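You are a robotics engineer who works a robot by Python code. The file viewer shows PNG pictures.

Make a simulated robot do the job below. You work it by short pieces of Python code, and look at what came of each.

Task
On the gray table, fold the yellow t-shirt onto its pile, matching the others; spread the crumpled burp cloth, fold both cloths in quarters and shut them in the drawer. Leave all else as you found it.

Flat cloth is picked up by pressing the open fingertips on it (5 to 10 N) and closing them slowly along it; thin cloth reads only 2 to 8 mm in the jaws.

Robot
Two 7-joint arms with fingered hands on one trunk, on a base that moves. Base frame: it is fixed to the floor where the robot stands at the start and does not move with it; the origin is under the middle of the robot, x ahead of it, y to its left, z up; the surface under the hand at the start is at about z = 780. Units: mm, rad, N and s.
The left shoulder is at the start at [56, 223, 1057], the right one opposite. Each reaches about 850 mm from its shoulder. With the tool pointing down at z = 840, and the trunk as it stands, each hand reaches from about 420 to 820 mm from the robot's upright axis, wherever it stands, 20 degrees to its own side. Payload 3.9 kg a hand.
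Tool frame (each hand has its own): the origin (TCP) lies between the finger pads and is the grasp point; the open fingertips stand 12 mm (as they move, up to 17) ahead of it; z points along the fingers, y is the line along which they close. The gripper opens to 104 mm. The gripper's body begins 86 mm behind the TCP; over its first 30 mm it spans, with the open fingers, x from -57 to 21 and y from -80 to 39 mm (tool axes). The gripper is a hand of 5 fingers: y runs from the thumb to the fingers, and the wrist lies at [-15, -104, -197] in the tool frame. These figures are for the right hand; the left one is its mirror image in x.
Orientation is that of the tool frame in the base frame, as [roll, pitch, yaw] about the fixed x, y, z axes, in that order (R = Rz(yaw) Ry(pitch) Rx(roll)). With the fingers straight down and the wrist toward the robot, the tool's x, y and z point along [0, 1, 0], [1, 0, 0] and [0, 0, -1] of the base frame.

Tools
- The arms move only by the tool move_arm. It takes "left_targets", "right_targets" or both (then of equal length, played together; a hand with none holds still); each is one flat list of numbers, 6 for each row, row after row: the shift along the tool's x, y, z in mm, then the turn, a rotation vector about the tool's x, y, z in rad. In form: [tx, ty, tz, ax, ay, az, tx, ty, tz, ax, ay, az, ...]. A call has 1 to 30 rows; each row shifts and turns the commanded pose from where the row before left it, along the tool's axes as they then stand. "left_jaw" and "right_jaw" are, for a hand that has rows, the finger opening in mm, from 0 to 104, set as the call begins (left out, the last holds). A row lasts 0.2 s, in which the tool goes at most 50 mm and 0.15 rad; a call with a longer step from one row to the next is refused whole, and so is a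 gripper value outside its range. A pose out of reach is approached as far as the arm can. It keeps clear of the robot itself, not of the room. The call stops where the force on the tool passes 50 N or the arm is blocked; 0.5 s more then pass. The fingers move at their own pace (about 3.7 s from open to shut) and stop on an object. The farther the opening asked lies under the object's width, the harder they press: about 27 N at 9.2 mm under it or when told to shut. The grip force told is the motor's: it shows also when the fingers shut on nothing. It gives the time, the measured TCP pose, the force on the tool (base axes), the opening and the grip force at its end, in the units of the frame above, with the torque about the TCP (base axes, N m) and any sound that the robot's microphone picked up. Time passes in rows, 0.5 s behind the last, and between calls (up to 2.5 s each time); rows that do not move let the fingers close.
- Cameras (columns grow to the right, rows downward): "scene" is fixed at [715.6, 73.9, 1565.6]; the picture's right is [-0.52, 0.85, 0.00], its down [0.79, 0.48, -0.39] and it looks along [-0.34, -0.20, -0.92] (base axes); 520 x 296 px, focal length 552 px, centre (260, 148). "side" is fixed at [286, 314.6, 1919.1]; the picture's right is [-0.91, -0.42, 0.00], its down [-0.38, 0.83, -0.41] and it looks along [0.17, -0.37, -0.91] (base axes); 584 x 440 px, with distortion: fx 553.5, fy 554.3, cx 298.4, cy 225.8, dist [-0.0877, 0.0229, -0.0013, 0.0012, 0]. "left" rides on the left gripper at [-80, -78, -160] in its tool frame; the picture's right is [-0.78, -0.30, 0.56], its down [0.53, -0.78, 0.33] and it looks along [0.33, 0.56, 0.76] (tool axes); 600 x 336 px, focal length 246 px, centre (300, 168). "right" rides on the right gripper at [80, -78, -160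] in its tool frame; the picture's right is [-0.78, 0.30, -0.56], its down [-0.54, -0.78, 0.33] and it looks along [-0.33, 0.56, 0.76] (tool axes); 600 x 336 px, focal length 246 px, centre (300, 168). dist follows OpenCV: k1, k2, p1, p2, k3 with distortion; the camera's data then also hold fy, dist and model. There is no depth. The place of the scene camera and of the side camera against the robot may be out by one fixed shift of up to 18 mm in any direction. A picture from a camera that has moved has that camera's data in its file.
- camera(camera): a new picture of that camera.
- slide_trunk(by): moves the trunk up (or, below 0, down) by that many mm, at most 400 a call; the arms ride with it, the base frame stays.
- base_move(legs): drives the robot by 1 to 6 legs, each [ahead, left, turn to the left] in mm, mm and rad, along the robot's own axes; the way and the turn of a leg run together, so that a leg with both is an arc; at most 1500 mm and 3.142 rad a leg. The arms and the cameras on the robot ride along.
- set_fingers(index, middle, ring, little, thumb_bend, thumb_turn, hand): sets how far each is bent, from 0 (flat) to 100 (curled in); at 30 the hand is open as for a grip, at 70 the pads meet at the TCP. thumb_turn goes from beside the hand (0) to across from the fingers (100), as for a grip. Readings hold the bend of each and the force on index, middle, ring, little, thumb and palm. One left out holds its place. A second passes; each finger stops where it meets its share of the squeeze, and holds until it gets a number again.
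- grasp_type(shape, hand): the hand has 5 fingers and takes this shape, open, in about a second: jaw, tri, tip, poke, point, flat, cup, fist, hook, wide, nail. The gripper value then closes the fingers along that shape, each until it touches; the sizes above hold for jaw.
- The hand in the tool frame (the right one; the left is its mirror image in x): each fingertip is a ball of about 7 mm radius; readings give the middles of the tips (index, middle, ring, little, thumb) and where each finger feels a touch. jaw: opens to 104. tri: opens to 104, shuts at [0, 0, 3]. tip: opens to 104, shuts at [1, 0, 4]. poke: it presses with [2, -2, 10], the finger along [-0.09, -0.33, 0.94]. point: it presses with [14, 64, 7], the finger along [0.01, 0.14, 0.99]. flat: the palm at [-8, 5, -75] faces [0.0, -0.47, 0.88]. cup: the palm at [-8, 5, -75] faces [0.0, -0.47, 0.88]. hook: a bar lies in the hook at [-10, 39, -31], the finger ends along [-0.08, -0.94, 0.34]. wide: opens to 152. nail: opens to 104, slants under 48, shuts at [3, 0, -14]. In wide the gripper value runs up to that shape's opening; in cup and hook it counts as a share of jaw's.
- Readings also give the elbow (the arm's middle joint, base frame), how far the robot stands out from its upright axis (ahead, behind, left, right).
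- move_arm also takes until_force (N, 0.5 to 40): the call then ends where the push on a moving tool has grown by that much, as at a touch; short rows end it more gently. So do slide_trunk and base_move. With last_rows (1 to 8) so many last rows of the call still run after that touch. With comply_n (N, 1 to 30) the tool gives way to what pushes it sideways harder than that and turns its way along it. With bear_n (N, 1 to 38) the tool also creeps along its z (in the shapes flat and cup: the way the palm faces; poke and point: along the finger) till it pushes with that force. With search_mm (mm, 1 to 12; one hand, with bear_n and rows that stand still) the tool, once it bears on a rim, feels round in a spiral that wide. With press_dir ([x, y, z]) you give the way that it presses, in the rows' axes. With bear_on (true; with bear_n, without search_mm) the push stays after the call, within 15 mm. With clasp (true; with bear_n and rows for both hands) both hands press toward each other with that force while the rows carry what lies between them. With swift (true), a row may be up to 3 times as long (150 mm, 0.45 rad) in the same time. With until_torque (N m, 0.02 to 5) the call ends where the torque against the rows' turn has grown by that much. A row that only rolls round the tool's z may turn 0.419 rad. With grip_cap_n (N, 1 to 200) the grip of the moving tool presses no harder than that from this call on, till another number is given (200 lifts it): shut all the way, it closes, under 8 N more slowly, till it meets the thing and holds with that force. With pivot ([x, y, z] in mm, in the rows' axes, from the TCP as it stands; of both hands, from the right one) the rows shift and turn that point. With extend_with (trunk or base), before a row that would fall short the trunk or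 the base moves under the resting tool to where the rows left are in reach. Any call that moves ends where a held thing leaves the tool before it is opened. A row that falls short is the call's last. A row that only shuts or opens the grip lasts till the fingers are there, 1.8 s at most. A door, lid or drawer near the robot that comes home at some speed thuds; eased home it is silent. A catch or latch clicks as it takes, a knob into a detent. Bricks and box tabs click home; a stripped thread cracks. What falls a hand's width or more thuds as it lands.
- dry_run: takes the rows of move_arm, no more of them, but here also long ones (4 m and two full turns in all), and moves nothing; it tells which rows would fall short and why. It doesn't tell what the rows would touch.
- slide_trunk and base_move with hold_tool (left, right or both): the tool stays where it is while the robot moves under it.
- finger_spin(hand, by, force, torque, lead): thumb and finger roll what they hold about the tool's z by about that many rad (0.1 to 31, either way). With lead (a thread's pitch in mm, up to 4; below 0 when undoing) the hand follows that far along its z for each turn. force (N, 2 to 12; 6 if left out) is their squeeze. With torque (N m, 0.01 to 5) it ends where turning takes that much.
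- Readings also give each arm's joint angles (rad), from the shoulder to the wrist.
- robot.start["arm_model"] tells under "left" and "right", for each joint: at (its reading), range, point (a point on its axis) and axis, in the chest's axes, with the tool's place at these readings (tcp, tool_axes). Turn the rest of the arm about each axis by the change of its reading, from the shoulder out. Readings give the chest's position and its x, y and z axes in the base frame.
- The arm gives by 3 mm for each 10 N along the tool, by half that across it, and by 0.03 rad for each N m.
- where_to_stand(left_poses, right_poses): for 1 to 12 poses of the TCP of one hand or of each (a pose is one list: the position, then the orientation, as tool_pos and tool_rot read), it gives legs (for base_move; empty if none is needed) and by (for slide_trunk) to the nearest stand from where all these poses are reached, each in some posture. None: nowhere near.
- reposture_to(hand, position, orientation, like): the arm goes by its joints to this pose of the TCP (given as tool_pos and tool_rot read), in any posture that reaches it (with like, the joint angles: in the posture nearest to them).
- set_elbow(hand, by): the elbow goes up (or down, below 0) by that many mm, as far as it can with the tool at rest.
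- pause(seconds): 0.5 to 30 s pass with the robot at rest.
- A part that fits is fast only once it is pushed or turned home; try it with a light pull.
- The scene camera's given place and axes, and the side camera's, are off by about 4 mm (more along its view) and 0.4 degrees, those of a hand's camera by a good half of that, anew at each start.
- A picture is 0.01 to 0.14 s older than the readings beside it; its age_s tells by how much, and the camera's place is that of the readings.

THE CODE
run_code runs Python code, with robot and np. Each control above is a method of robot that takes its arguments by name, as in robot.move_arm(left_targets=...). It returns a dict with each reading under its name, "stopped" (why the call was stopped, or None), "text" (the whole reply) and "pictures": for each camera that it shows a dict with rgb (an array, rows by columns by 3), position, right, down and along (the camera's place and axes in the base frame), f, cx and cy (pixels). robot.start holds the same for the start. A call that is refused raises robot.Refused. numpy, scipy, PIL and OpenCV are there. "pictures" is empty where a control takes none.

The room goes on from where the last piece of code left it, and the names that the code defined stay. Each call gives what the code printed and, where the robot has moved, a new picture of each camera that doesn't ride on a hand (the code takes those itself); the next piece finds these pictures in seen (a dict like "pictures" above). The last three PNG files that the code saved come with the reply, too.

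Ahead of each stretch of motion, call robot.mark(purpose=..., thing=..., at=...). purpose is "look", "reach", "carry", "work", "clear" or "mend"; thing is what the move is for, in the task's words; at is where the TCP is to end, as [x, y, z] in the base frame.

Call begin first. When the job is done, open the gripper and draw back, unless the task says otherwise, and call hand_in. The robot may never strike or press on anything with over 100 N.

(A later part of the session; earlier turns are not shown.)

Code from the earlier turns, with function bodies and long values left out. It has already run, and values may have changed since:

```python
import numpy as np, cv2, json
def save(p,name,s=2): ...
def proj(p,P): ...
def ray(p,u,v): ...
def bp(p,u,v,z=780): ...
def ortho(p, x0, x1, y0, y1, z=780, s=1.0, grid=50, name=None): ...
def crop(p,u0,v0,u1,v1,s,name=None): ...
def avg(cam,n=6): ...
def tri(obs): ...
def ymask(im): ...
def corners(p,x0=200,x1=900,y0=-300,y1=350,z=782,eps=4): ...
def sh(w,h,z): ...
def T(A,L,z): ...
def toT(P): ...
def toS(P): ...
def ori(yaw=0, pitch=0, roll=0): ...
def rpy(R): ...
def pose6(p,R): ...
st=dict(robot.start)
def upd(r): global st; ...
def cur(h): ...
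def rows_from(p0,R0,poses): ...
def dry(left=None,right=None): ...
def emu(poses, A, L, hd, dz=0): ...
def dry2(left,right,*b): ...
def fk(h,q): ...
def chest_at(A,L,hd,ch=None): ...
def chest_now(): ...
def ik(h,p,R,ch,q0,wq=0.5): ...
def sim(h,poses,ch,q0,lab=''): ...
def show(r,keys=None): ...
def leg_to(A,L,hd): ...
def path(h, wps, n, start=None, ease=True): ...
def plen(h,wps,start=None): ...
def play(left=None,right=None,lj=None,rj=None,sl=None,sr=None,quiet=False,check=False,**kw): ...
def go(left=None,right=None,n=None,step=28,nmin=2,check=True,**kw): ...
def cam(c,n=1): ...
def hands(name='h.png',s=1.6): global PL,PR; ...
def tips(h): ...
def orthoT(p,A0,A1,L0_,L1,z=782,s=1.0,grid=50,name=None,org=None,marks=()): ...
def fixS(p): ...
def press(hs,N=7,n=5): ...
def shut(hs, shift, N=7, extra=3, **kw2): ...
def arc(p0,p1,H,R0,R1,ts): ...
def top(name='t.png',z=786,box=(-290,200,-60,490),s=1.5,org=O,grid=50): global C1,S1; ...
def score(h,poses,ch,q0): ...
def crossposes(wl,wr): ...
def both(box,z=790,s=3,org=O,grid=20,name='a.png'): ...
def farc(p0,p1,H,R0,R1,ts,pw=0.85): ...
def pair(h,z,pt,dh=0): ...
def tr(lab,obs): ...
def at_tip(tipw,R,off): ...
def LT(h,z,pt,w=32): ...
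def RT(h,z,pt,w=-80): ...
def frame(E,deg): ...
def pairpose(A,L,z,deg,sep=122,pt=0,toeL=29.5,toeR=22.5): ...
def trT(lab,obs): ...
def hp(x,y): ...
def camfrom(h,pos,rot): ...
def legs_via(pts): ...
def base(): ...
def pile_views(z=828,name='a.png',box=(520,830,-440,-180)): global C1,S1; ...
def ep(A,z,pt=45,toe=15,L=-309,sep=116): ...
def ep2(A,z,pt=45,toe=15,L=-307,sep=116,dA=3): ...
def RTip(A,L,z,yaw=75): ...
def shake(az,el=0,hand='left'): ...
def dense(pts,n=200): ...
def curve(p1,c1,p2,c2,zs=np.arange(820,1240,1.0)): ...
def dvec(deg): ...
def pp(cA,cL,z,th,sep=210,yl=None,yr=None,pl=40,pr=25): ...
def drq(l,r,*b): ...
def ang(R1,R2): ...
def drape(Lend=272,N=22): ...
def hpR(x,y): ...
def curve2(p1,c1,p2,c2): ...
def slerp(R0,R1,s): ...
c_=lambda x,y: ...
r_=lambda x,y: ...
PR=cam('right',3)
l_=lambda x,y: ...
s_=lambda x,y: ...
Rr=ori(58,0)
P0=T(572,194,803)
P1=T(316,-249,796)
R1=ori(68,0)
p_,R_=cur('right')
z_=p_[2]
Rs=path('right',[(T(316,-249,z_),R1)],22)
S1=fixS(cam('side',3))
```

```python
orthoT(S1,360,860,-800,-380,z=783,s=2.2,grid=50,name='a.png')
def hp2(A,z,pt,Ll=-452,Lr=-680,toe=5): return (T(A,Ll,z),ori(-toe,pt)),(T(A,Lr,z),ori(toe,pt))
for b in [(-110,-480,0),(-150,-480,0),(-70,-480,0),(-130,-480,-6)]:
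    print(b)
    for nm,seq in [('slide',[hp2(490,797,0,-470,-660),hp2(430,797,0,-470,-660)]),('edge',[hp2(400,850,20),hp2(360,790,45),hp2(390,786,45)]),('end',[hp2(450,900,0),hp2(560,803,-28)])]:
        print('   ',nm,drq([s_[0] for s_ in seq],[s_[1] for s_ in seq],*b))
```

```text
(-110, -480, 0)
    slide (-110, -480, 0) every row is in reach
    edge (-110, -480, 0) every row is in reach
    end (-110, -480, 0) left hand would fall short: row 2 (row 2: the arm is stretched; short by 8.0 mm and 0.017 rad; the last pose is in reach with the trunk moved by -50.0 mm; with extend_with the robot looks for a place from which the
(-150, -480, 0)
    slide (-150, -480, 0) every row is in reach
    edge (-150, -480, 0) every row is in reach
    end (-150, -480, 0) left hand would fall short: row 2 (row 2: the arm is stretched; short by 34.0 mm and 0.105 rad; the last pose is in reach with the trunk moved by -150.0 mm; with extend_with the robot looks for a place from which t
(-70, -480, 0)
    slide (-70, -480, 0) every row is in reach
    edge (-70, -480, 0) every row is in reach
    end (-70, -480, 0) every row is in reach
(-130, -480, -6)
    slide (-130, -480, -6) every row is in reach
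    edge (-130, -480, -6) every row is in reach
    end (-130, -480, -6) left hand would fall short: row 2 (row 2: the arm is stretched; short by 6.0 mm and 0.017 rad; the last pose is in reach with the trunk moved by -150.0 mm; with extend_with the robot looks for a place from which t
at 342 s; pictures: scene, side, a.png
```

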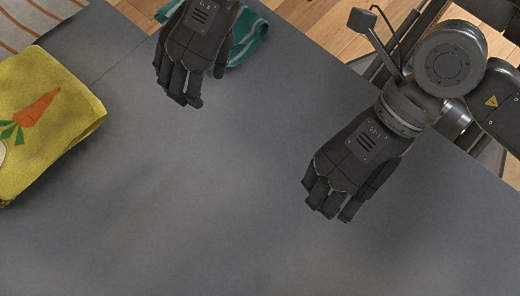

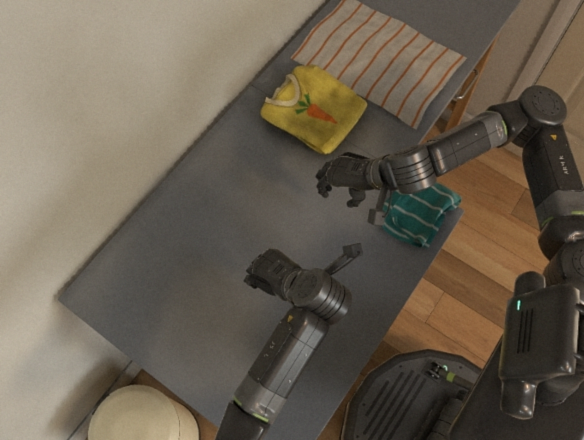

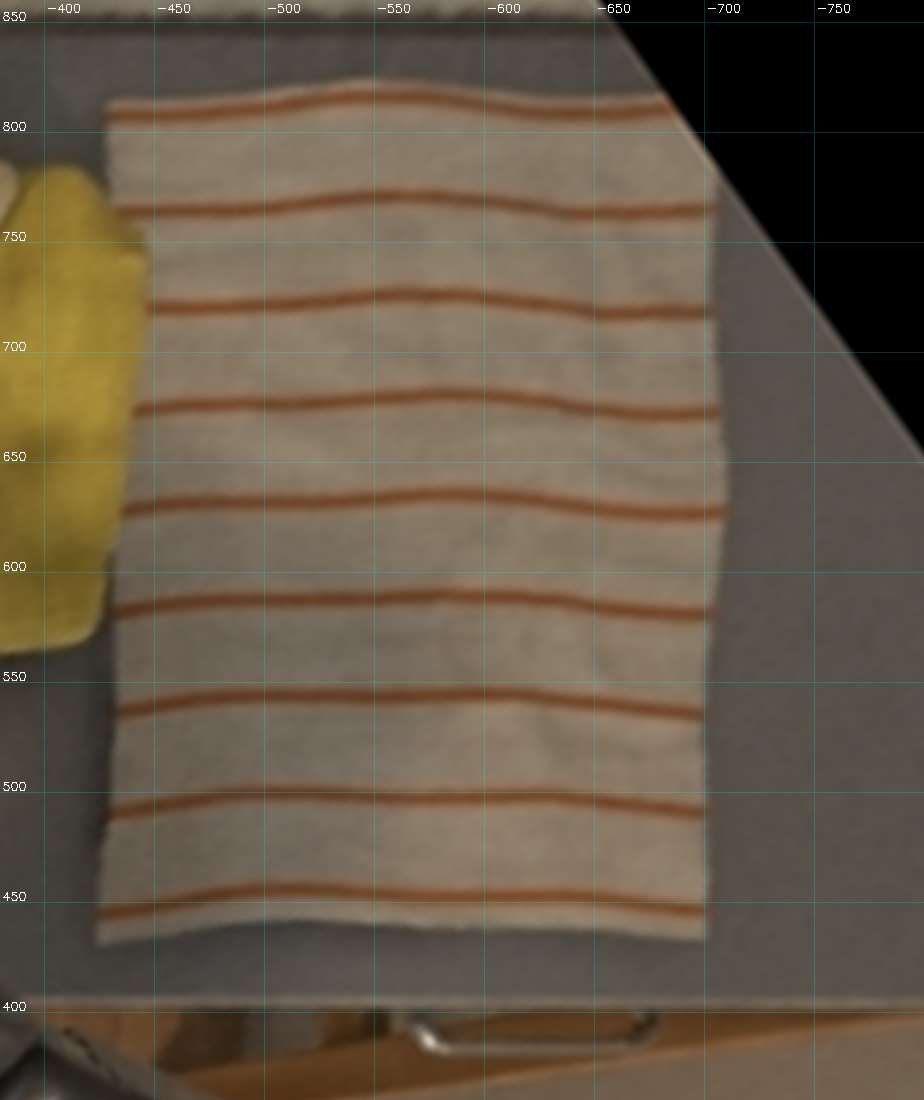

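```python
lg=legs_via([(-110,-465,0)]); print(lg)
robot.mark(purpose='reach',thing='striped burp cloth',at=list(map(float,T(392,-649,903))))
r=robot.base_move(legs=lg); upd(r); show(r); print(base(), st['stands out'])
hands('h.png')
```

```text
[[-60.37291216361496, -550.3078297079355, 0.007740428540595395]]
t 345.8 stopped: None
  left T [ 392.3 -434.4  904.8] S [-136.2 -340.1] rot [3.061, -0.003, 1.253] F [0.0, 0.0, -0.3] w 20.8 gf 0.2 ff [0.0, 0.0, 0.0, 0.1, 0.0, 0.0] elb [ 243. -109. 1030.]
  right T [ 393.3 -649.4  902.7] S [-135.2 -555.1] rot [3.053, 0.002, 1.536] F [-0.4, 0.2, -0.2] w 39.0 gf 0.1 ff [0.0, 0.1, 0.0, 0.1, 0.0, 0.1] elb [ 145. -951. 1041.]
[-108.7 -468.7    0. ] [570.0, 420.0, 420.0, 550.0]
at 346 s; pictures: scene, side, h.png
```

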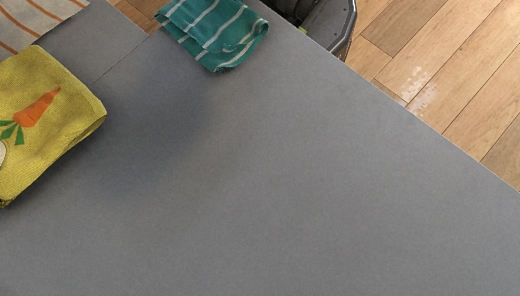

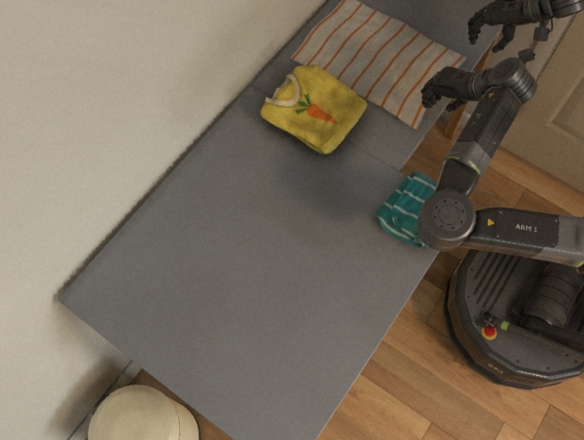

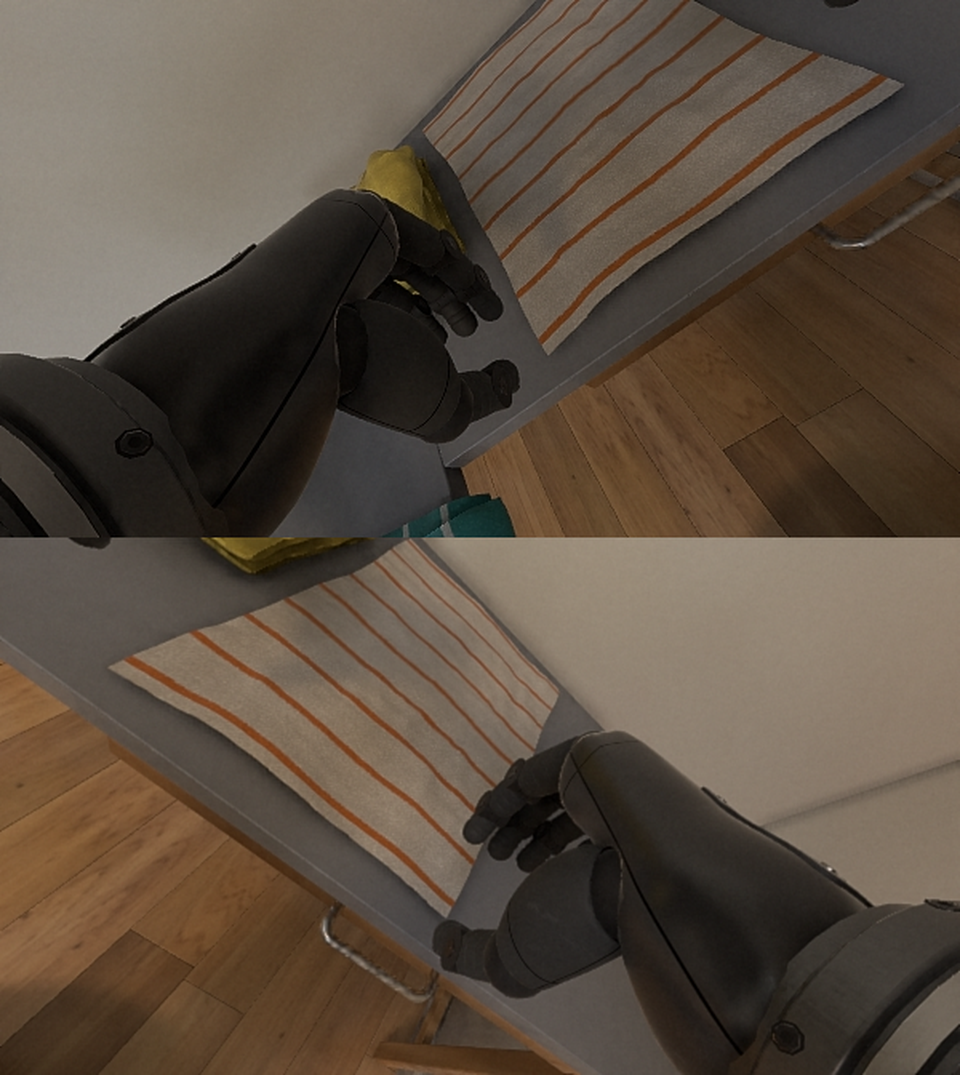

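```python
PL=cam('left',5); PR=cam('right',5); S1=fixS(cam('side',4))
crop(PL,480,70,600,190,8,'a.png'); crop(PR,170,200,330,336,7,'b.png')
from PIL import Image
a1_=orthoT(PL,370,860,-780,-380,z=782,s=1.8,grid=50); a2_=orthoT(PR,370,860,-780,-380,z=782,s=1.8,grid=50)
a1_=np.array(a1_); a2_=np.array(a2_)
Image.fromarray(np.hstack([a1_,a2_])).save('c.png')
```

```text
at 346 s; pictures: a.png, b.png, c.png
```

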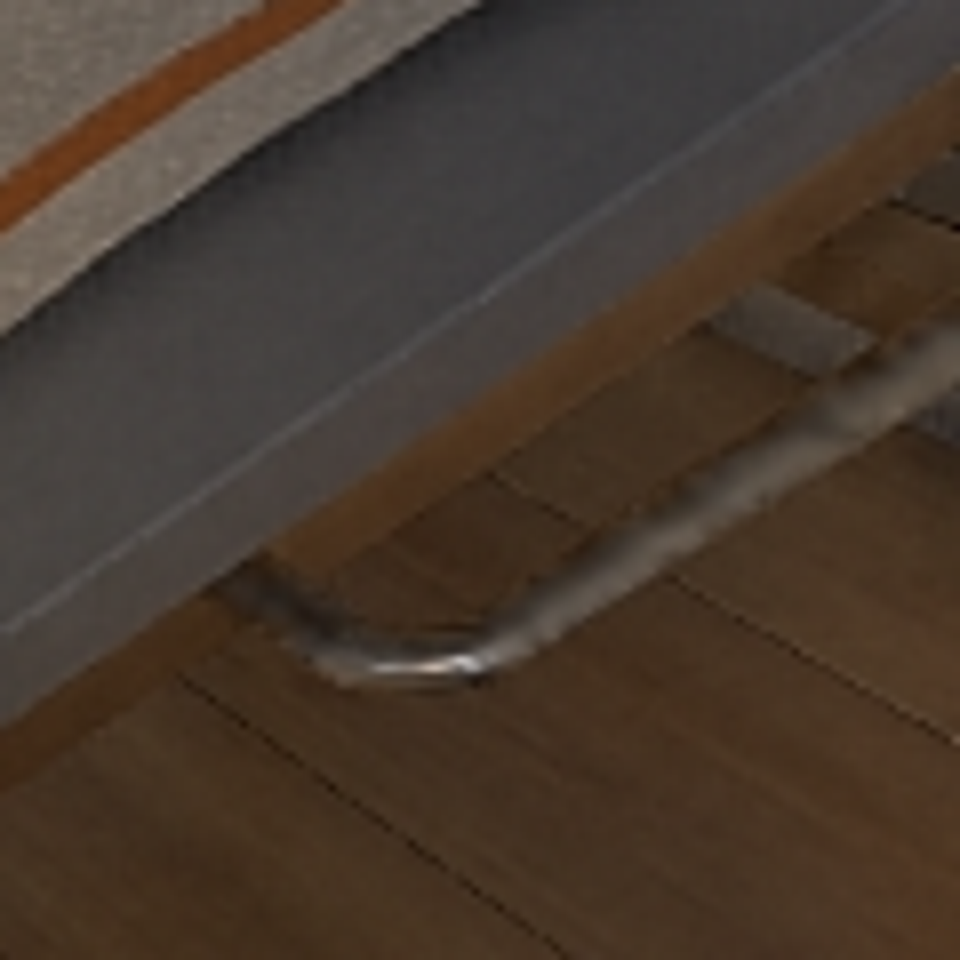

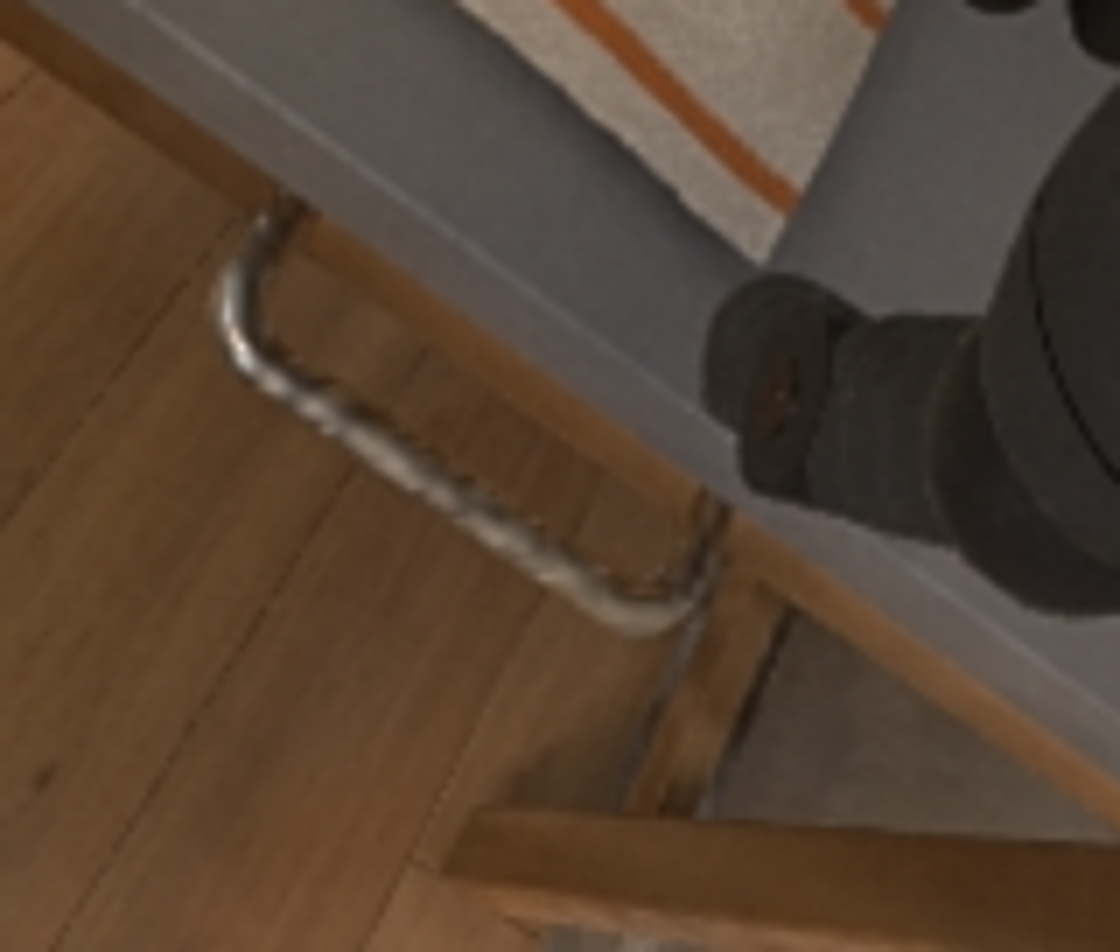

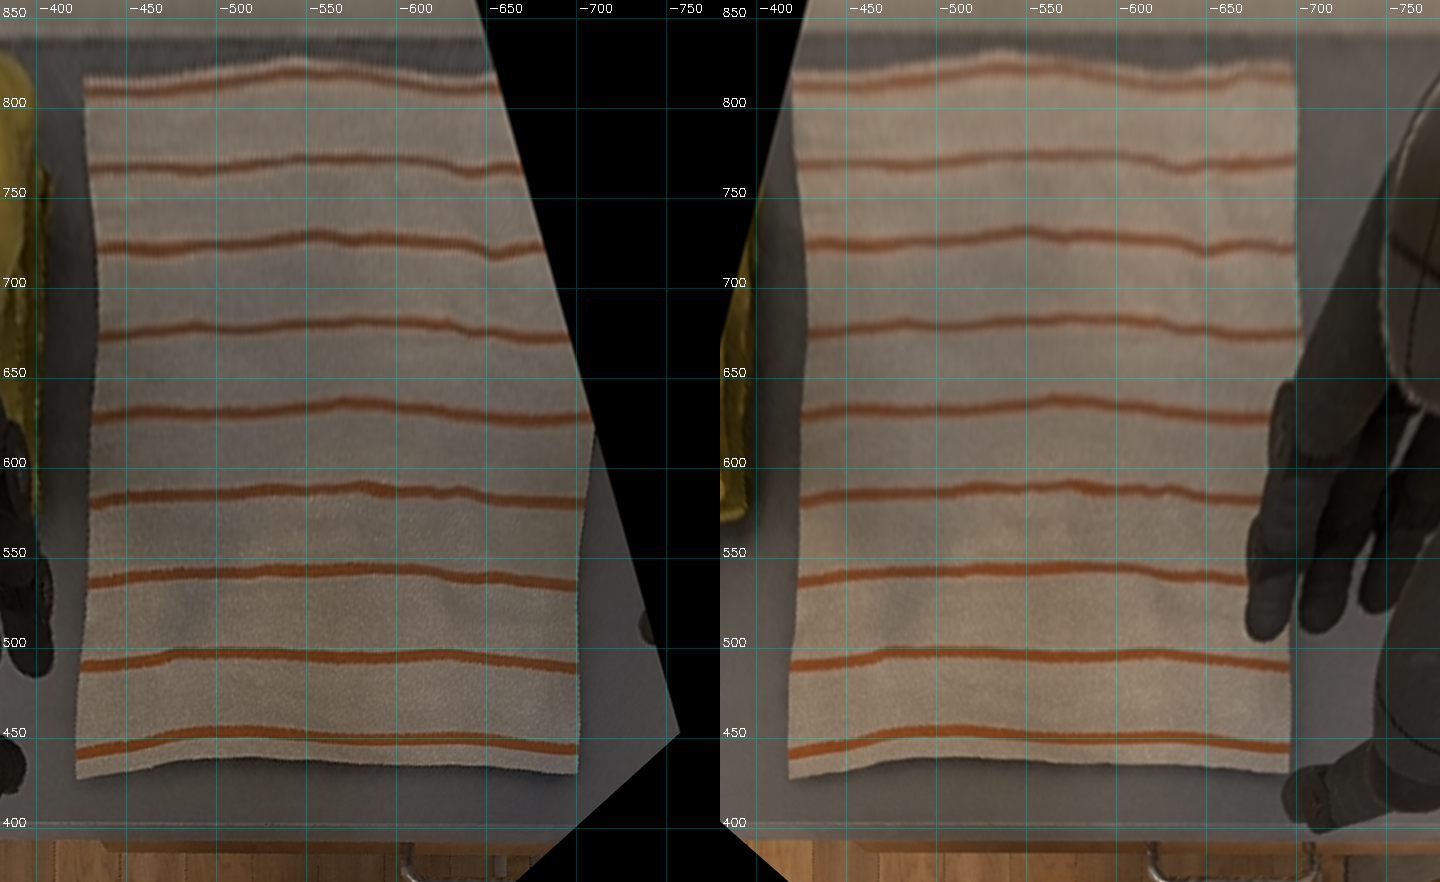

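```python
l_=lambda x,y:(PL,480+x/8,70+y/8); r_=lambda x,y:(PR,170+x/7,200+y/7)
trT('handle left bend',[l_(410,668),r_(232,318)])
# side camera: handle bends
for lab,(A_,L_) in [('hl',(387,-573)),('hr',(387,-675))]:
    print(lab,proj(S1,T(A_,L_,783)))
uvl=np.array(proj(S1,T(387,-573,783))).ravel(); uvr=np.array(proj(S1,T(387,-675,783))).ravel()
trT('left bend 3',[l_(410,668),r_(232,318),(S1,uvl[0],uvl[1])])
trT('right bend',[r_(660,617),(S1,uvr[0],uvr[1])])
trT('front lower-left',[(PL,598/1.6,388/1.6),(PR,106/1.6,(752-537.6)/1.6)])
for z in (680,690,700,710,720): print(z,toT(bp(PR,170+420/7,200+470/7,z=z)),toT(bp(PL,480+700/8,70+510/8,z=z)))
print(toT(PL['position']),toT(PR['position']))
```

```text
handle left bend [ 390.  -631.8  721. ] [[-0.4, -0.2], [-0.2, 0.3]]
hl [460.1  98.1]
hr [478.1  72.4]
left bend 3 [ 395.2 -635.3  707.5] [[-2.8, -0.0], [1.4, 0.2], [0.7, 0.5]]
right bend [ 395.  -740.1  710.4] [[1.4, -1.2], [0.5, 0.8]]
front lower-left [ 413.3 -424.2  700.6] [[0.1, 0.2], [0.2, -0.2]]
680 [ 398.8 -688.5  680. ] [ 397.4 -687.6  680. ]
690 [ 395.9 -685.7  690. ] [ 394.6 -682.7  690. ]
700 [ 393.  -682.9  700. ] [ 391.8 -677.8  700. ]
710 [ 390.1 -680.1  710. ] [ 389.  -672.9  710. ]
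720 [ 387.3 -677.3  720. ] [ 386.1 -668.   720. ]
[ 291.3 -503.2 1056.7] [ 291.  -583.8 1055.2]
at 346 s; pictures: none, as the robot has not moved
```

```python
Rl=ori(-7,0); Rr=ori(7,0)
Pl=T(508,-466,797); Pr=T(508,-662,797)
robot.mark(purpose='reach',thing='striped burp cloth',at=list(map(float,Pl)))
r=go(left=[(T(490,-462,850),Rl),(T(508,-466,815),Rl),(Pl,Rl)],right=[(T(490,-660,850),Rr),(T(508,-662,815),Rr),(Pr,Rr)],lj=54,rj=54,quiet=True)
robot.mark(purpose='work',thing='draw the striped burp cloth to the table edge',at=list(map(float,T(449,-486,794))))
press(['left','right'],N=3,n=4)
pl_,Rl_=cur('left'); pr_,Rr_=cur('right'); dd=T(-59,-20,0)-T(0,0,0)
r=play(left=path('left',[(pl_+dd,Rl_)],7),right=path('right',[(pr_+dd,Rr_)],7),bear_n=3)
hands('h.png')
S1=fixS(cam('side',4)); orthoT(S1,340,860,-800,-380,z=783,s=1.8,grid=50,name='a.png')
```

```text
t 349.1 stopped: None
  left T [ 508.1 -466.1  792.7] S [ -20.5 -371.9] rot [3.14, -0.002, 1.264] F [0.0, 0.0, 1.5] w 52.8 gf 0.1 ff [0.0, 0.0, 0.0, 0.1, 0.0, 0.0] elb [ 257. -173.  982.]
  right T [ 507.7 -661.8  792.9] S [ -20.8 -567.5] rot [3.138, 0.0, 1.508] F [0.4, 0.1, 2.4] w 51.7 gf 0.0 ff [0.0, 0.0, 0.0, 0.0, 0.1, 0.1] elb [ 189. -903.  998.]
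   left_mean force [0.2, -0.02, 0.43]
   right_mean force [-0.1, 0.17, 0.49]
   left joints allow a turn about the tool's z of [1.745, -1.571]
   right joints allow a turn about the tool's z of [2.269, -1.92]
t 351.0 stopped: None
  left T [ 449.5 -485.6  792.7] S [ -79.  -391.4] rot [3.136, -0.003, 1.264] F [1.0, -0.2, 3.5] w 53.3 gf 0.0 ff [0.0, 0.0, 0.1, 0.1, 0.1, 0.0] elb [ 253. -169.  972.]
  right T [ 449.  -682.1  792.8] S [ -79.5 -587.8] rot [3.138, 0.0, 1.51] F [0.7, 0.3, 2.8] w 53.8 gf 0.1 ff [0.0, 0.1, 0.0, 0.0, 0.0, 0.0] elb [ 150. -940.  998.]
   left joints allow a turn about the tool's z of [2.269, -1.92]
   right joints allow a turn about the tool's z of [2.443, -3.316]
at 351 s; pictures: scene, side, h.png, a.png
```

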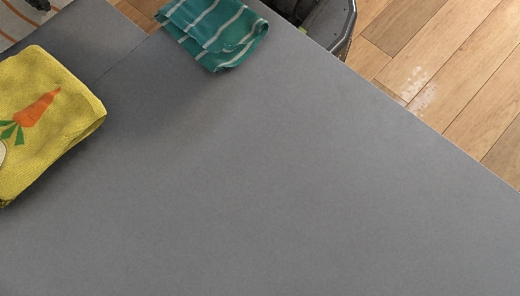

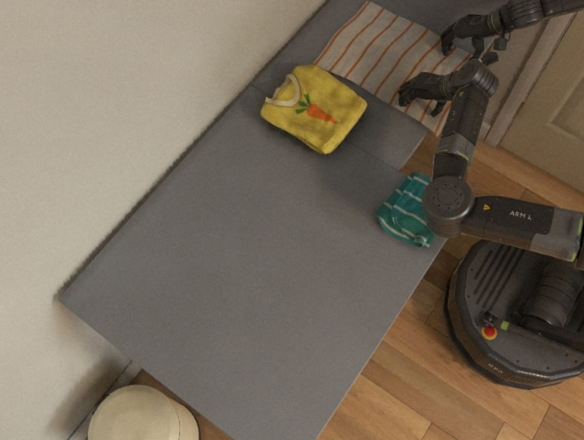

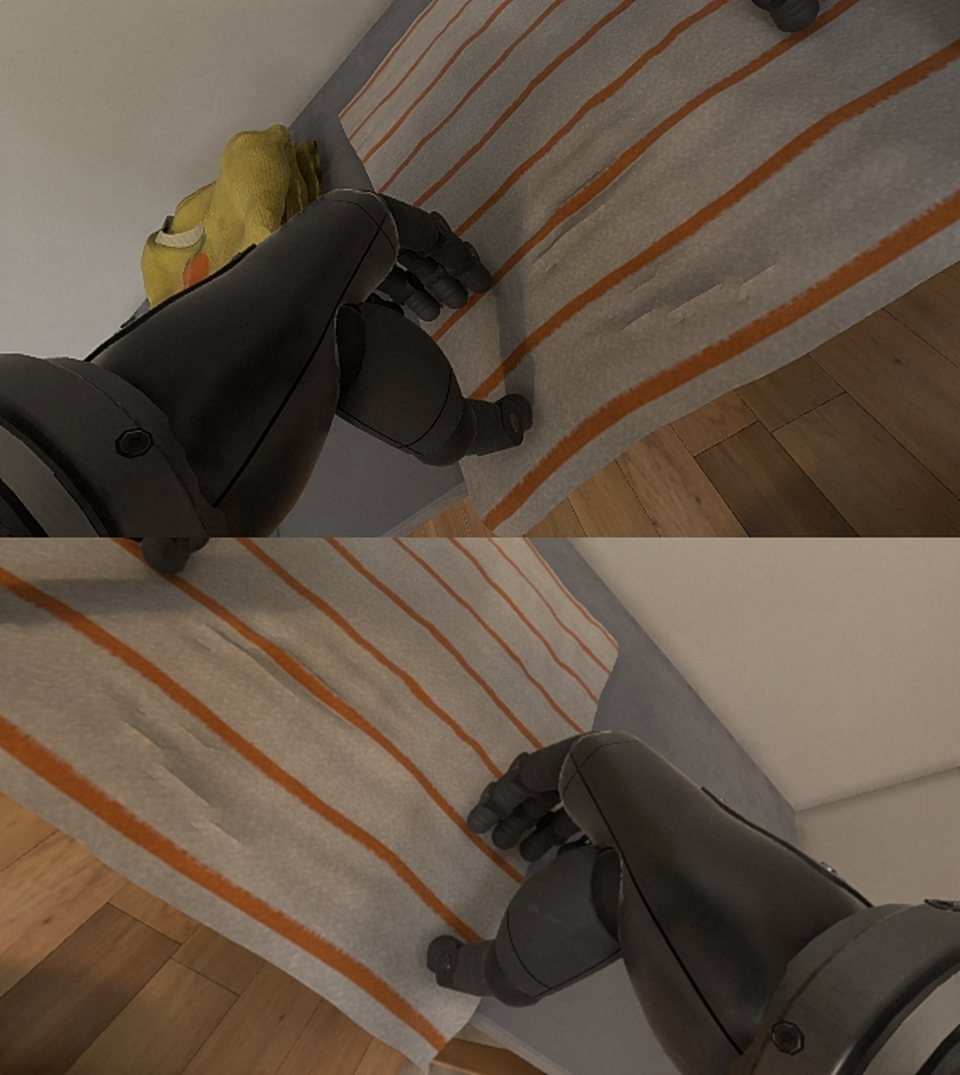

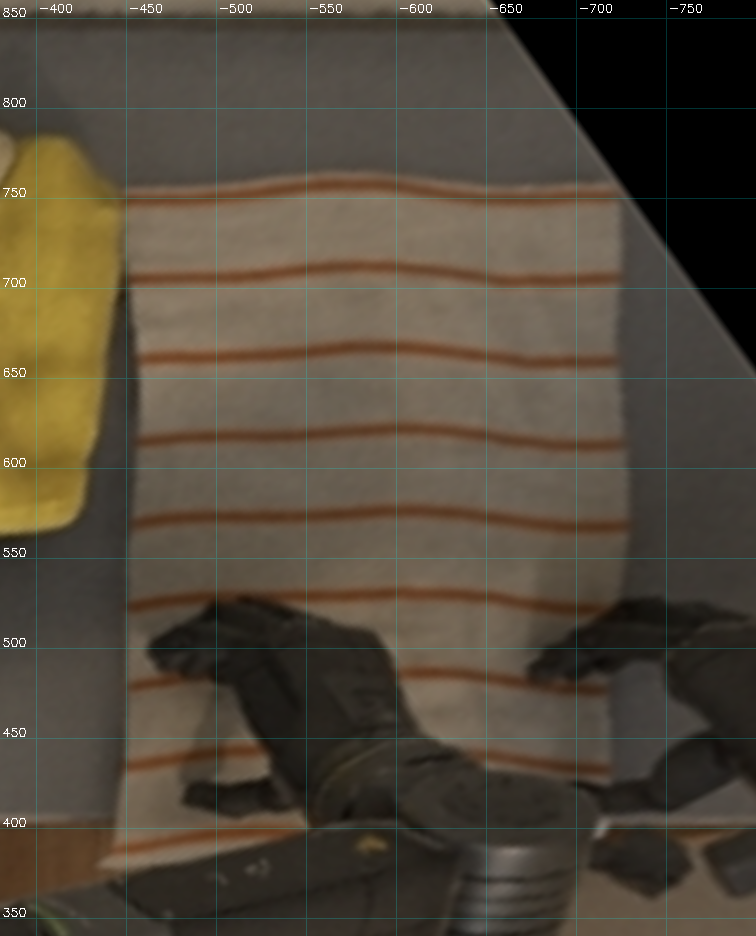

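```python
Rl=ori(-4,45); Rr=ori(4,45)
Lw=[(T(445,-485,822),ori(-6,6)),(T(395,-482,835),ori(-5,32)),(T(372,-480,815),Rl),(T(372,-480,788),Rl)]
Rw=[(T(445,-685,822),ori(6,6)),(T(395,-693,835),ori(5,32)),(T(372,-697,815),Rr),(T(372,-697,788),Rr)]
print(drq(Lw,Rw))
o_=sim('left',Lw,chest_now(),np.array(st['left_joint angles']),'L'); o_=sim('right',Rw,chest_now(),np.array(st['right_joint angles']),'R')
```

```text
() every row is in reach
L l [ 445. -485.  822.] q [ 1.5  0.3 -1.4  1.8  0.6 -1.5  1.3] err 0 0.00 elb [ 253. -163.  981.] wr [ 323. -457. 1007.]
L l [ 395. -482.  835.] q [ 1.4  0.4 -1.6  2.1  0.  -1.7  1.6] err 0 0.00 elb [ 242. -150.  954.] wr [ 204. -450.  947.]
L l [ 372. -480.  815.] q [ 1.3  0.3 -1.8  2.1 -0.4 -1.8  1.7] err 0 0.00 elb [ 233. -159.  926.] wr [ 160. -450.  881.]
L l [ 372. -480.  788.] q [ 1.3  0.3 -1.9  2.1 -0.4 -1.8  1.8] err 0 0.00 elb [ 228. -161.  913.] wr [ 160. -450.  854.]
R r [ 445. -685.  822.] q [ 1.5  1.  -1.4  2.   0.8 -1.1  1. ] err 0 0.00 elb [ 137. -953. 1003.] wr [ 323. -713. 1007.]
R r [ 395. -693.  835.] q [ 1.2  1.2 -1.4  2.3 -0.  -1.1  1.5] err 0 0.00 elb [  63. -990.  985.] wr [ 204. -725.  947.]
R r [ 372. -697.  815.] q [ 0.9  1.2 -1.4  2.4 -0.6 -1.1  1.8] err 0 0.00 elb [  39. -992.  962.] wr [ 160. -727.  881.]
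R r [ 372. -697.  788.] q [ 0.9  1.2 -1.5  2.3 -0.7 -1.1  1.8] err 0 0.00 elb [  40. -988.  950.] wr [ 160. -727.  854.]
at 351 s; pictures: scene, side
```

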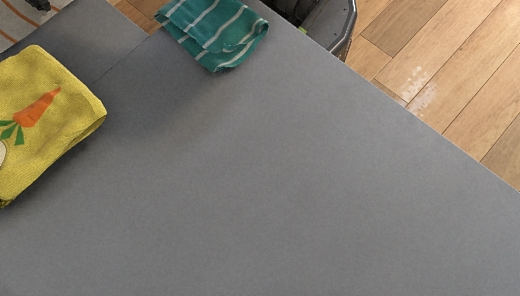

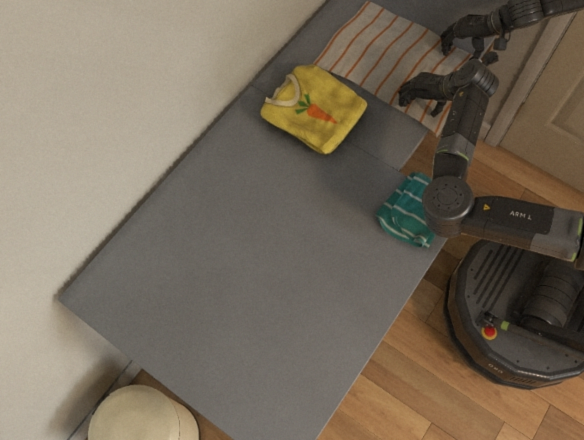

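```python
robot.mark(purpose='reach',thing='near corners of the striped burp cloth',at=list(map(float,T(390,-480,787))))
r=go(left=Lw,right=Rw)
hands('h.png')
print([toT(t) for t in tips('left')]); print([toT(t) for t in tips('right')])
```

```text
t 353.6 stopped: None
  left T [ 370.9 -480.7  786.2] S [-157.6 -386.4] rot [2.36, 0.004, 1.323] F [-0.1, -0.1, -0.3] w 53.3 gf 0.1 ff [0.1, 0.0, 0.1, 0.0, 0.0, 0.0] elb [ 228. -161.  911.]
  right T [ 371.4 -696.2  786.5] S [-157.1 -601.9] rot [2.36, 0.0, 1.457] F [-0.5, 0.8, 0.0] w 53.3 gf 0.1 ff [0.1, 0.0, 0.0, 0.0, 0.0, 0.0] elb [  41. -987.  950.]
   left joints allow a turn about the tool's z of [2.094, -1.396]
   right joints allow a turn about the tool's z of [2.094, -1.396]
[array([ 397.1, -489.8,  807.1]), array([ 398.3, -471.5,  807.3]), array([ 395.9, -455.9,  810. ]), array([ 390.9, -440. ,  819.8]), array([ 348.5, -479.6,  759.6])]
[array([ 397.5, -688.8,  807.5]), array([ 399.1, -704.7,  807. ]), array([ 398.3, -722.6,  810.7]), array([ 391.1, -737.7,  820.7]), array([ 349. , -697.4,  759.5])]
at 354 s; pictures: scene, side, h.png
```

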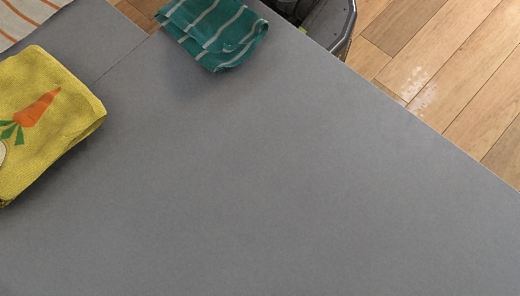

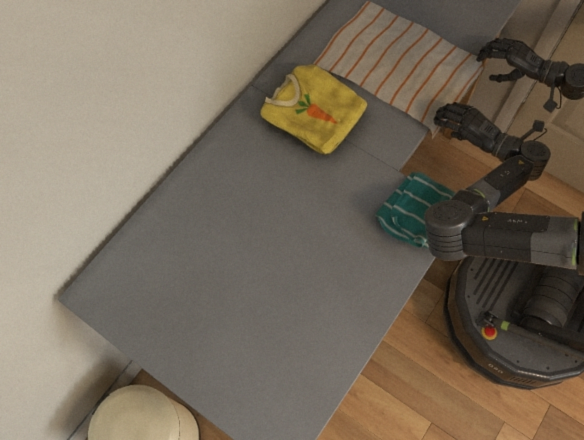

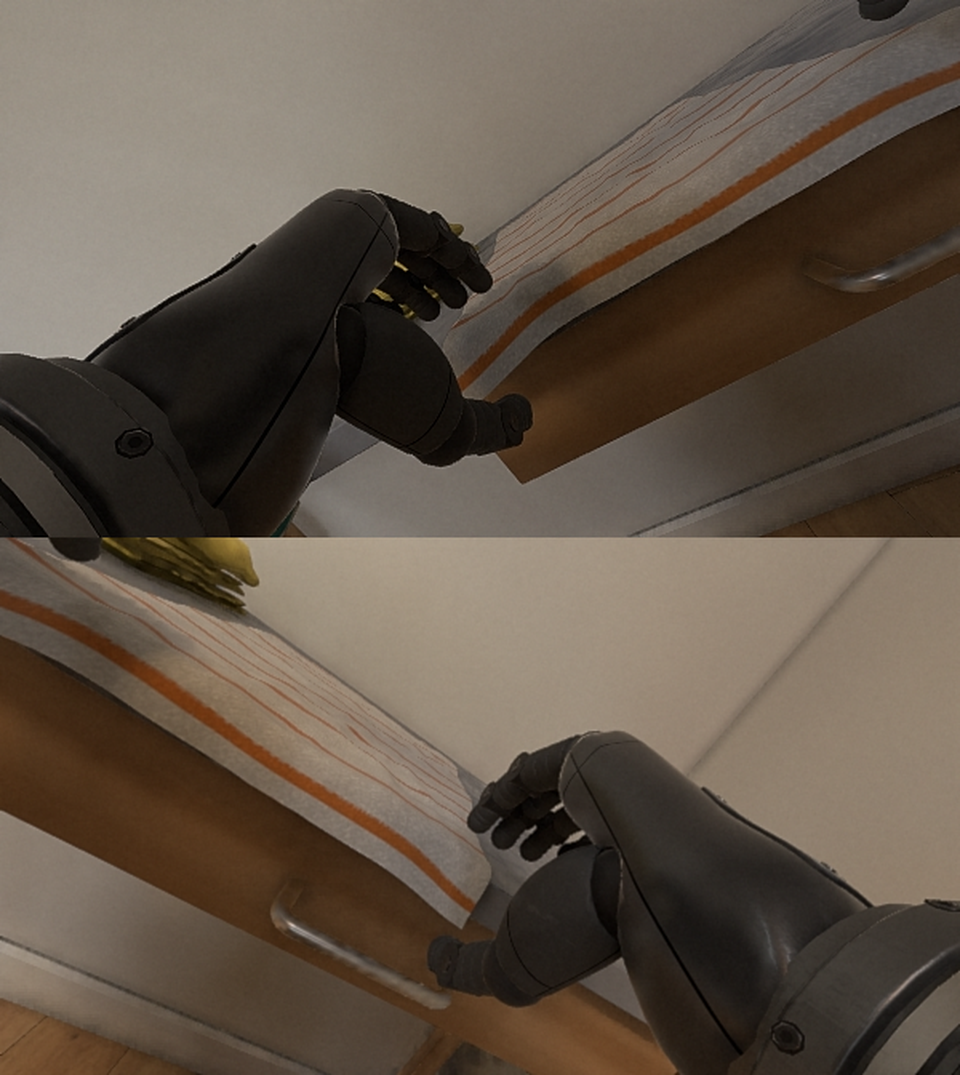

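```python
PLh=cam('left',5); PRh=cam('right',5); S1=fixS(cam('side',4))
L_=lambda x,y:(PLh,x/1.6,y/1.6); R__=lambda x,y:(PRh,x/1.6,(y-537.6)/1.6)
trT('handle left root',[L_(818,270),R__(293,888)])
trT('handle left bend',[L_(865,285),R__(280,920)])
# edge curve by curve matching
def curve3(p1,c1,p2,c2,ts=np.arange(120,420,0.5)):
    c2d=dense(c2,400); out=[]
    for (u,v) in c1:
        o=np.array(p1['position']); d=np.array(p1['along'])+(u-p1['cx'])/p1['f']*np.array(p1['right'])+(v-p1['cy'])/p1['f']*np.array(p1['down']); d/=np.linalg.norm(d)
        best=None
        for t in ts:
            P=o+d*t; e=np.min(np.linalg.norm(c2d-np.array(proj(p2,P)).ravel()[:2],axis=1))
            if best is None or e<best[0]: best=(e,P)
        out.append(np.r_[toT(best[1]),best[0]])
    return np.array(out)
def onA(p,u,v,A):
    o=toT(np.array(p['position'])); d=np.array(p['along'])+(u-p['cx'])/p['f']*np.array(p['right'])+(v-p['cy'])/p['f']*np.array(p['down']); d=toT(d)-toT(np.zeros(3))
    return o+d*(A-o[0])/d[0]
for A_ in (372,380,388):
    print(A_,'L corner',onA(*L_(478,404),A_),'L mid',onA(*L_(560,330),A_),'R corner',onA(*R__(463,927),A_),'R',onA(*R__(410,885),A_))
for A_ in (410,416,422): print(A_,'front corner',onA(*L_(523,483),A_),'bottom edge R',onA(*R__(100,858),A_),'root',onA(*L_(818,270),A_),onA(*R__(293,888),A_))
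crop(PLh,270,150,400,310,6,'a.png'); crop(PRh,160,150,330,320,6,'b.png')
```

```text
handle left root [ 408.6 -630.1  712.5] [[-0.9, -1.0], [-0.7, 1.0]]
handle left bend [ 384.8 -633.7  709.4] [[-0.3, -0.3], [-0.2, 0.3]]
372 L corner [ 372.  -455.3  759.1] L mid [ 372.  -513.5  770.5] R corner [ 372.  -708.3  762.7] R [ 372.  -673.1  767.4]
380 L corner [ 380.  -451.   755.2] L mid [ 380.  -511.8  767.1] R corner [ 380.  -712.   758.9] R [ 380.  -675.2  763.8]
388 L corner [ 388.  -446.6  751.2] L mid [ 388.  -510.1  763.8] R corner [ 388.  -715.8  755.1] R [ 388.  -677.3  760.1]
410 front corner [ 410.  -423.3  676.1] bottom edge R [ 410.  -542.8  675.4] root [ 410.  -630.8  710.5] [ 410.  -630.1  712.8]
416 front corner [ 416.  -419.7  671.3] bottom edge R [ 416.  -540.4  670.6] root [ 416.  -633.1  706.7] [ 416.  -630.2  709. ]
422 front corner [ 422.  -416.1  666.6] bottom edge R [ 422.  -538.   665.8] root [ 422.  -635.4  703. ] [ 422.  -630.3  705.3]
at 354 s; pictures: a.png, b.png
```

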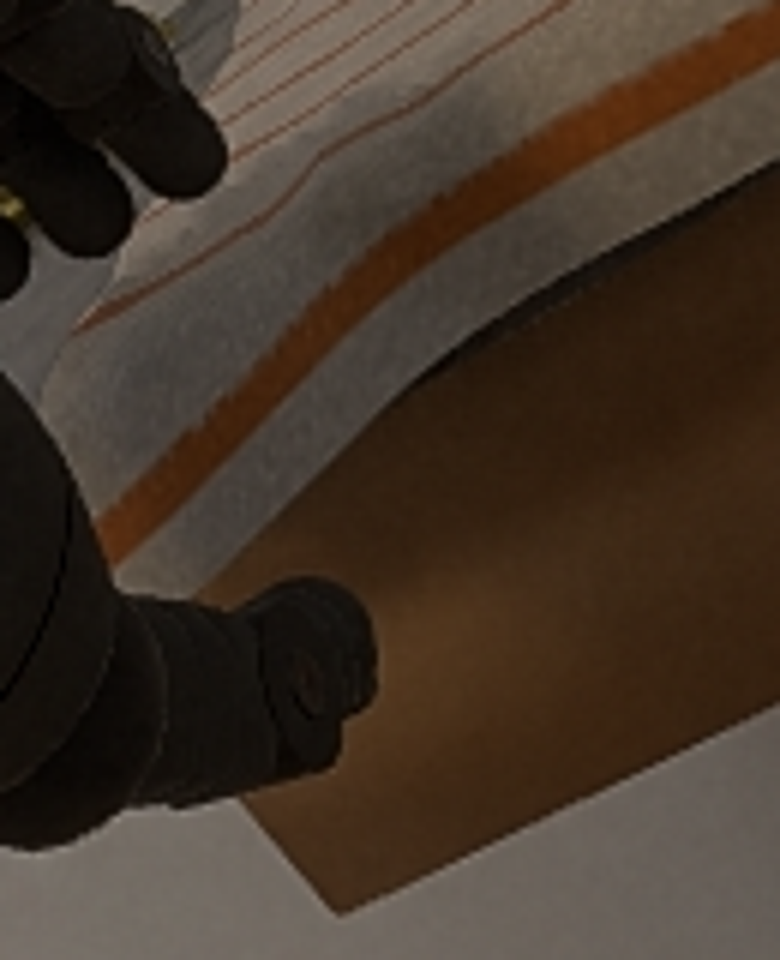

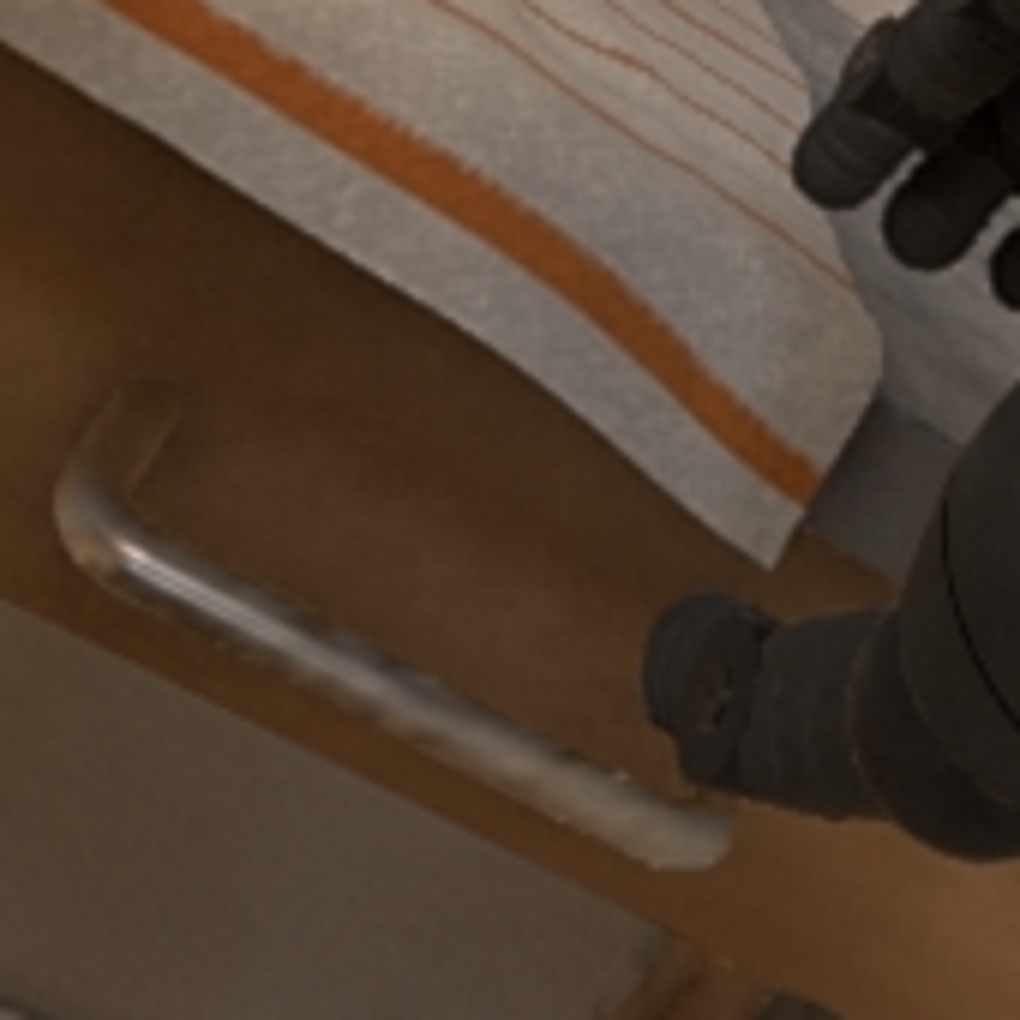

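```python
r=go(left=[(T(388,-480,775),Rl),(T(410,-480,775),Rl)],right=[(T(388,-696,774.5),Rr),(T(410,-696,774.5),Rr)],n=5,quiet=True)
Ls=path('left',[(T(390,-480,787.5),Rl)],7,ease=False); Rs=path('right',[(T(390,-696,787.5),Rr)],7,ease=False)
r=play(left=Ls+[Ls[-1]]*3,right=Rs+[Rs[-1]]*3,lj=0,rj=0)
hands('h.png')
print(st['left_bend'],st['right_bend'])
```

```text
t 357.5 stopped: None
  left T [ 389.4 -480.   786.8] S [-139.1 -385.7] rot [2.356, -0.005, 1.314] F [-0.3, -0.1, -0.1] w 0.0 gf 18.4 ff [0.0, 0.0, 0.0, 0.0, 0.0, 0.0] elb [ 231. -159.  919.]
  right T [ 389.5 -696.2  787.6] S [-139.  -601.9] rot [2.349, 0.0, 1.457] F [-1.1, 0.8, 0.4] w 0.0 gf 27.1 ff [0.0, 0.0, 0.0, 0.1, 0.1, 0.0] elb [  47. -983.  945.]
   left_mean force [-0.23, -0.14, -0.28]
   right_mean force [-0.81, 0.87, 0.29]
   left joints allow a turn about the tool's z of [2.094, -1.396]
   right joints allow a turn about the tool's z of [2.269, -1.571]
[71.0, 71.0, 72.0, 72.0, 70.0, 100.0] [70.0, 71.0, 72.0, 72.0, 70.0, 100.0]
at 358 s; pictures: scene, side, h.png
```

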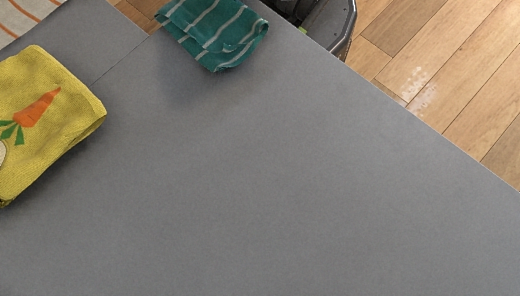

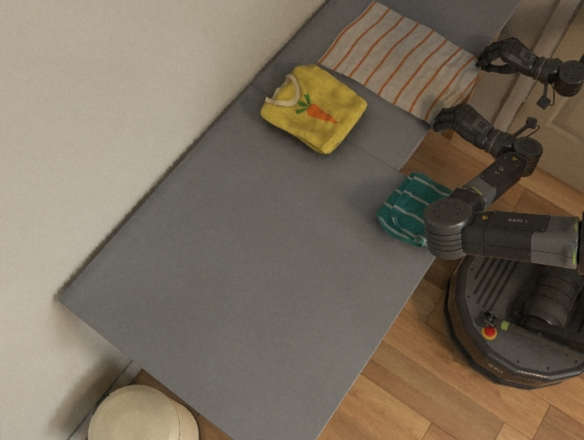

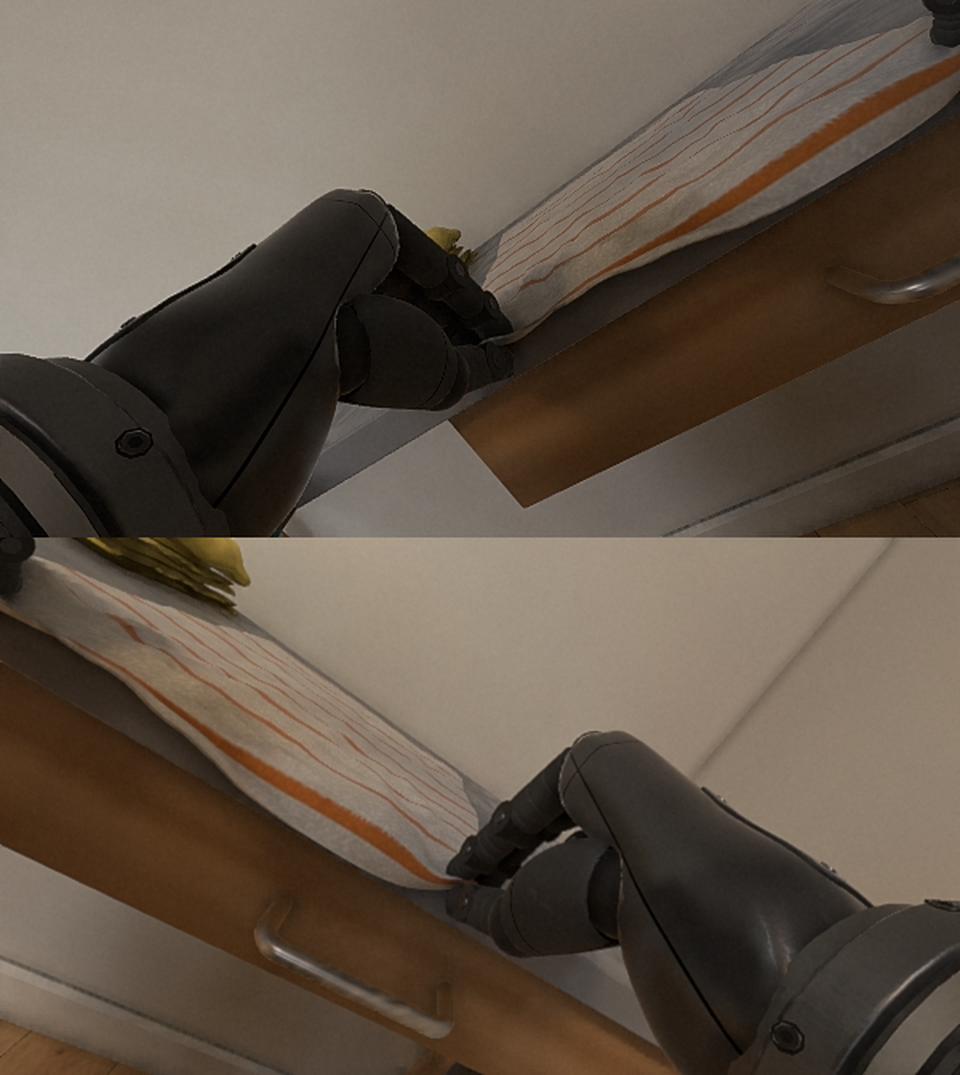

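```python
for A_,pt in [(655,-28),(665,-24),(675,-20)]:
    seq=[hp2(520,915,0,-478,-698,2),hp2(A_,800,pt,-478,-698,1)]
    print(A_,pt,drq([s_[0] for s_ in seq],[s_[1] for s_ in seq],25,-469,0))
robot.mark(purpose='work',thing='fold the striped burp cloth in half',at=list(map(float,T(655,-478,800))))
seq=[hp2(386,820,36,-479,-698,4),hp2(380,870,20,-478,-699,3),hp2(378,915,6,-478,-699,3)]
r=go(left=[s_[0] for s_ in seq],right=[s_[1] for s_ in seq],n=10)
hands('h.png')
S1=fixS(cam('side',4)); orthoT(S1,340,860,-800,-380,z=783,s=1.8,grid=50,name='a.png')
```

```text
655 -28 (25, -469, 0) every row is in reach
665 -24 (25, -469, 0) every row is in reach
675 -20 (25, -469, 0) every row is in reach
t 360.6 stopped: None
  left T [ 377.1 -478.7  915.4] S [-151.4 -384.4] rot [3.032, 0.003, 1.335] F [-0.6, -4.0, -0.3] w 0.0 gf 27.1 ff [0.0, 0.1, 0.0, 0.0, 0.0, 0.0] elb [ 260. -167. 1006.]
  right T [ 378.1 -697.2  915. ] S [-150.4 -602.9] rot [3.04, -0.005, 1.446] F [0.7, 3.9, -0.6] w 0.0 gf 26.9 ff [0.1, 0.1, 0.1, 0.0, 0.0, 0.0] elb [ 107. -976. 1037.]
   left joints allow a turn about the tool's z of [4.014, -1.745]
   right joints allow a turn about the tool's z of [1.92, -3.84]
at 361 s; pictures: scene, side, h.png, a.png
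```

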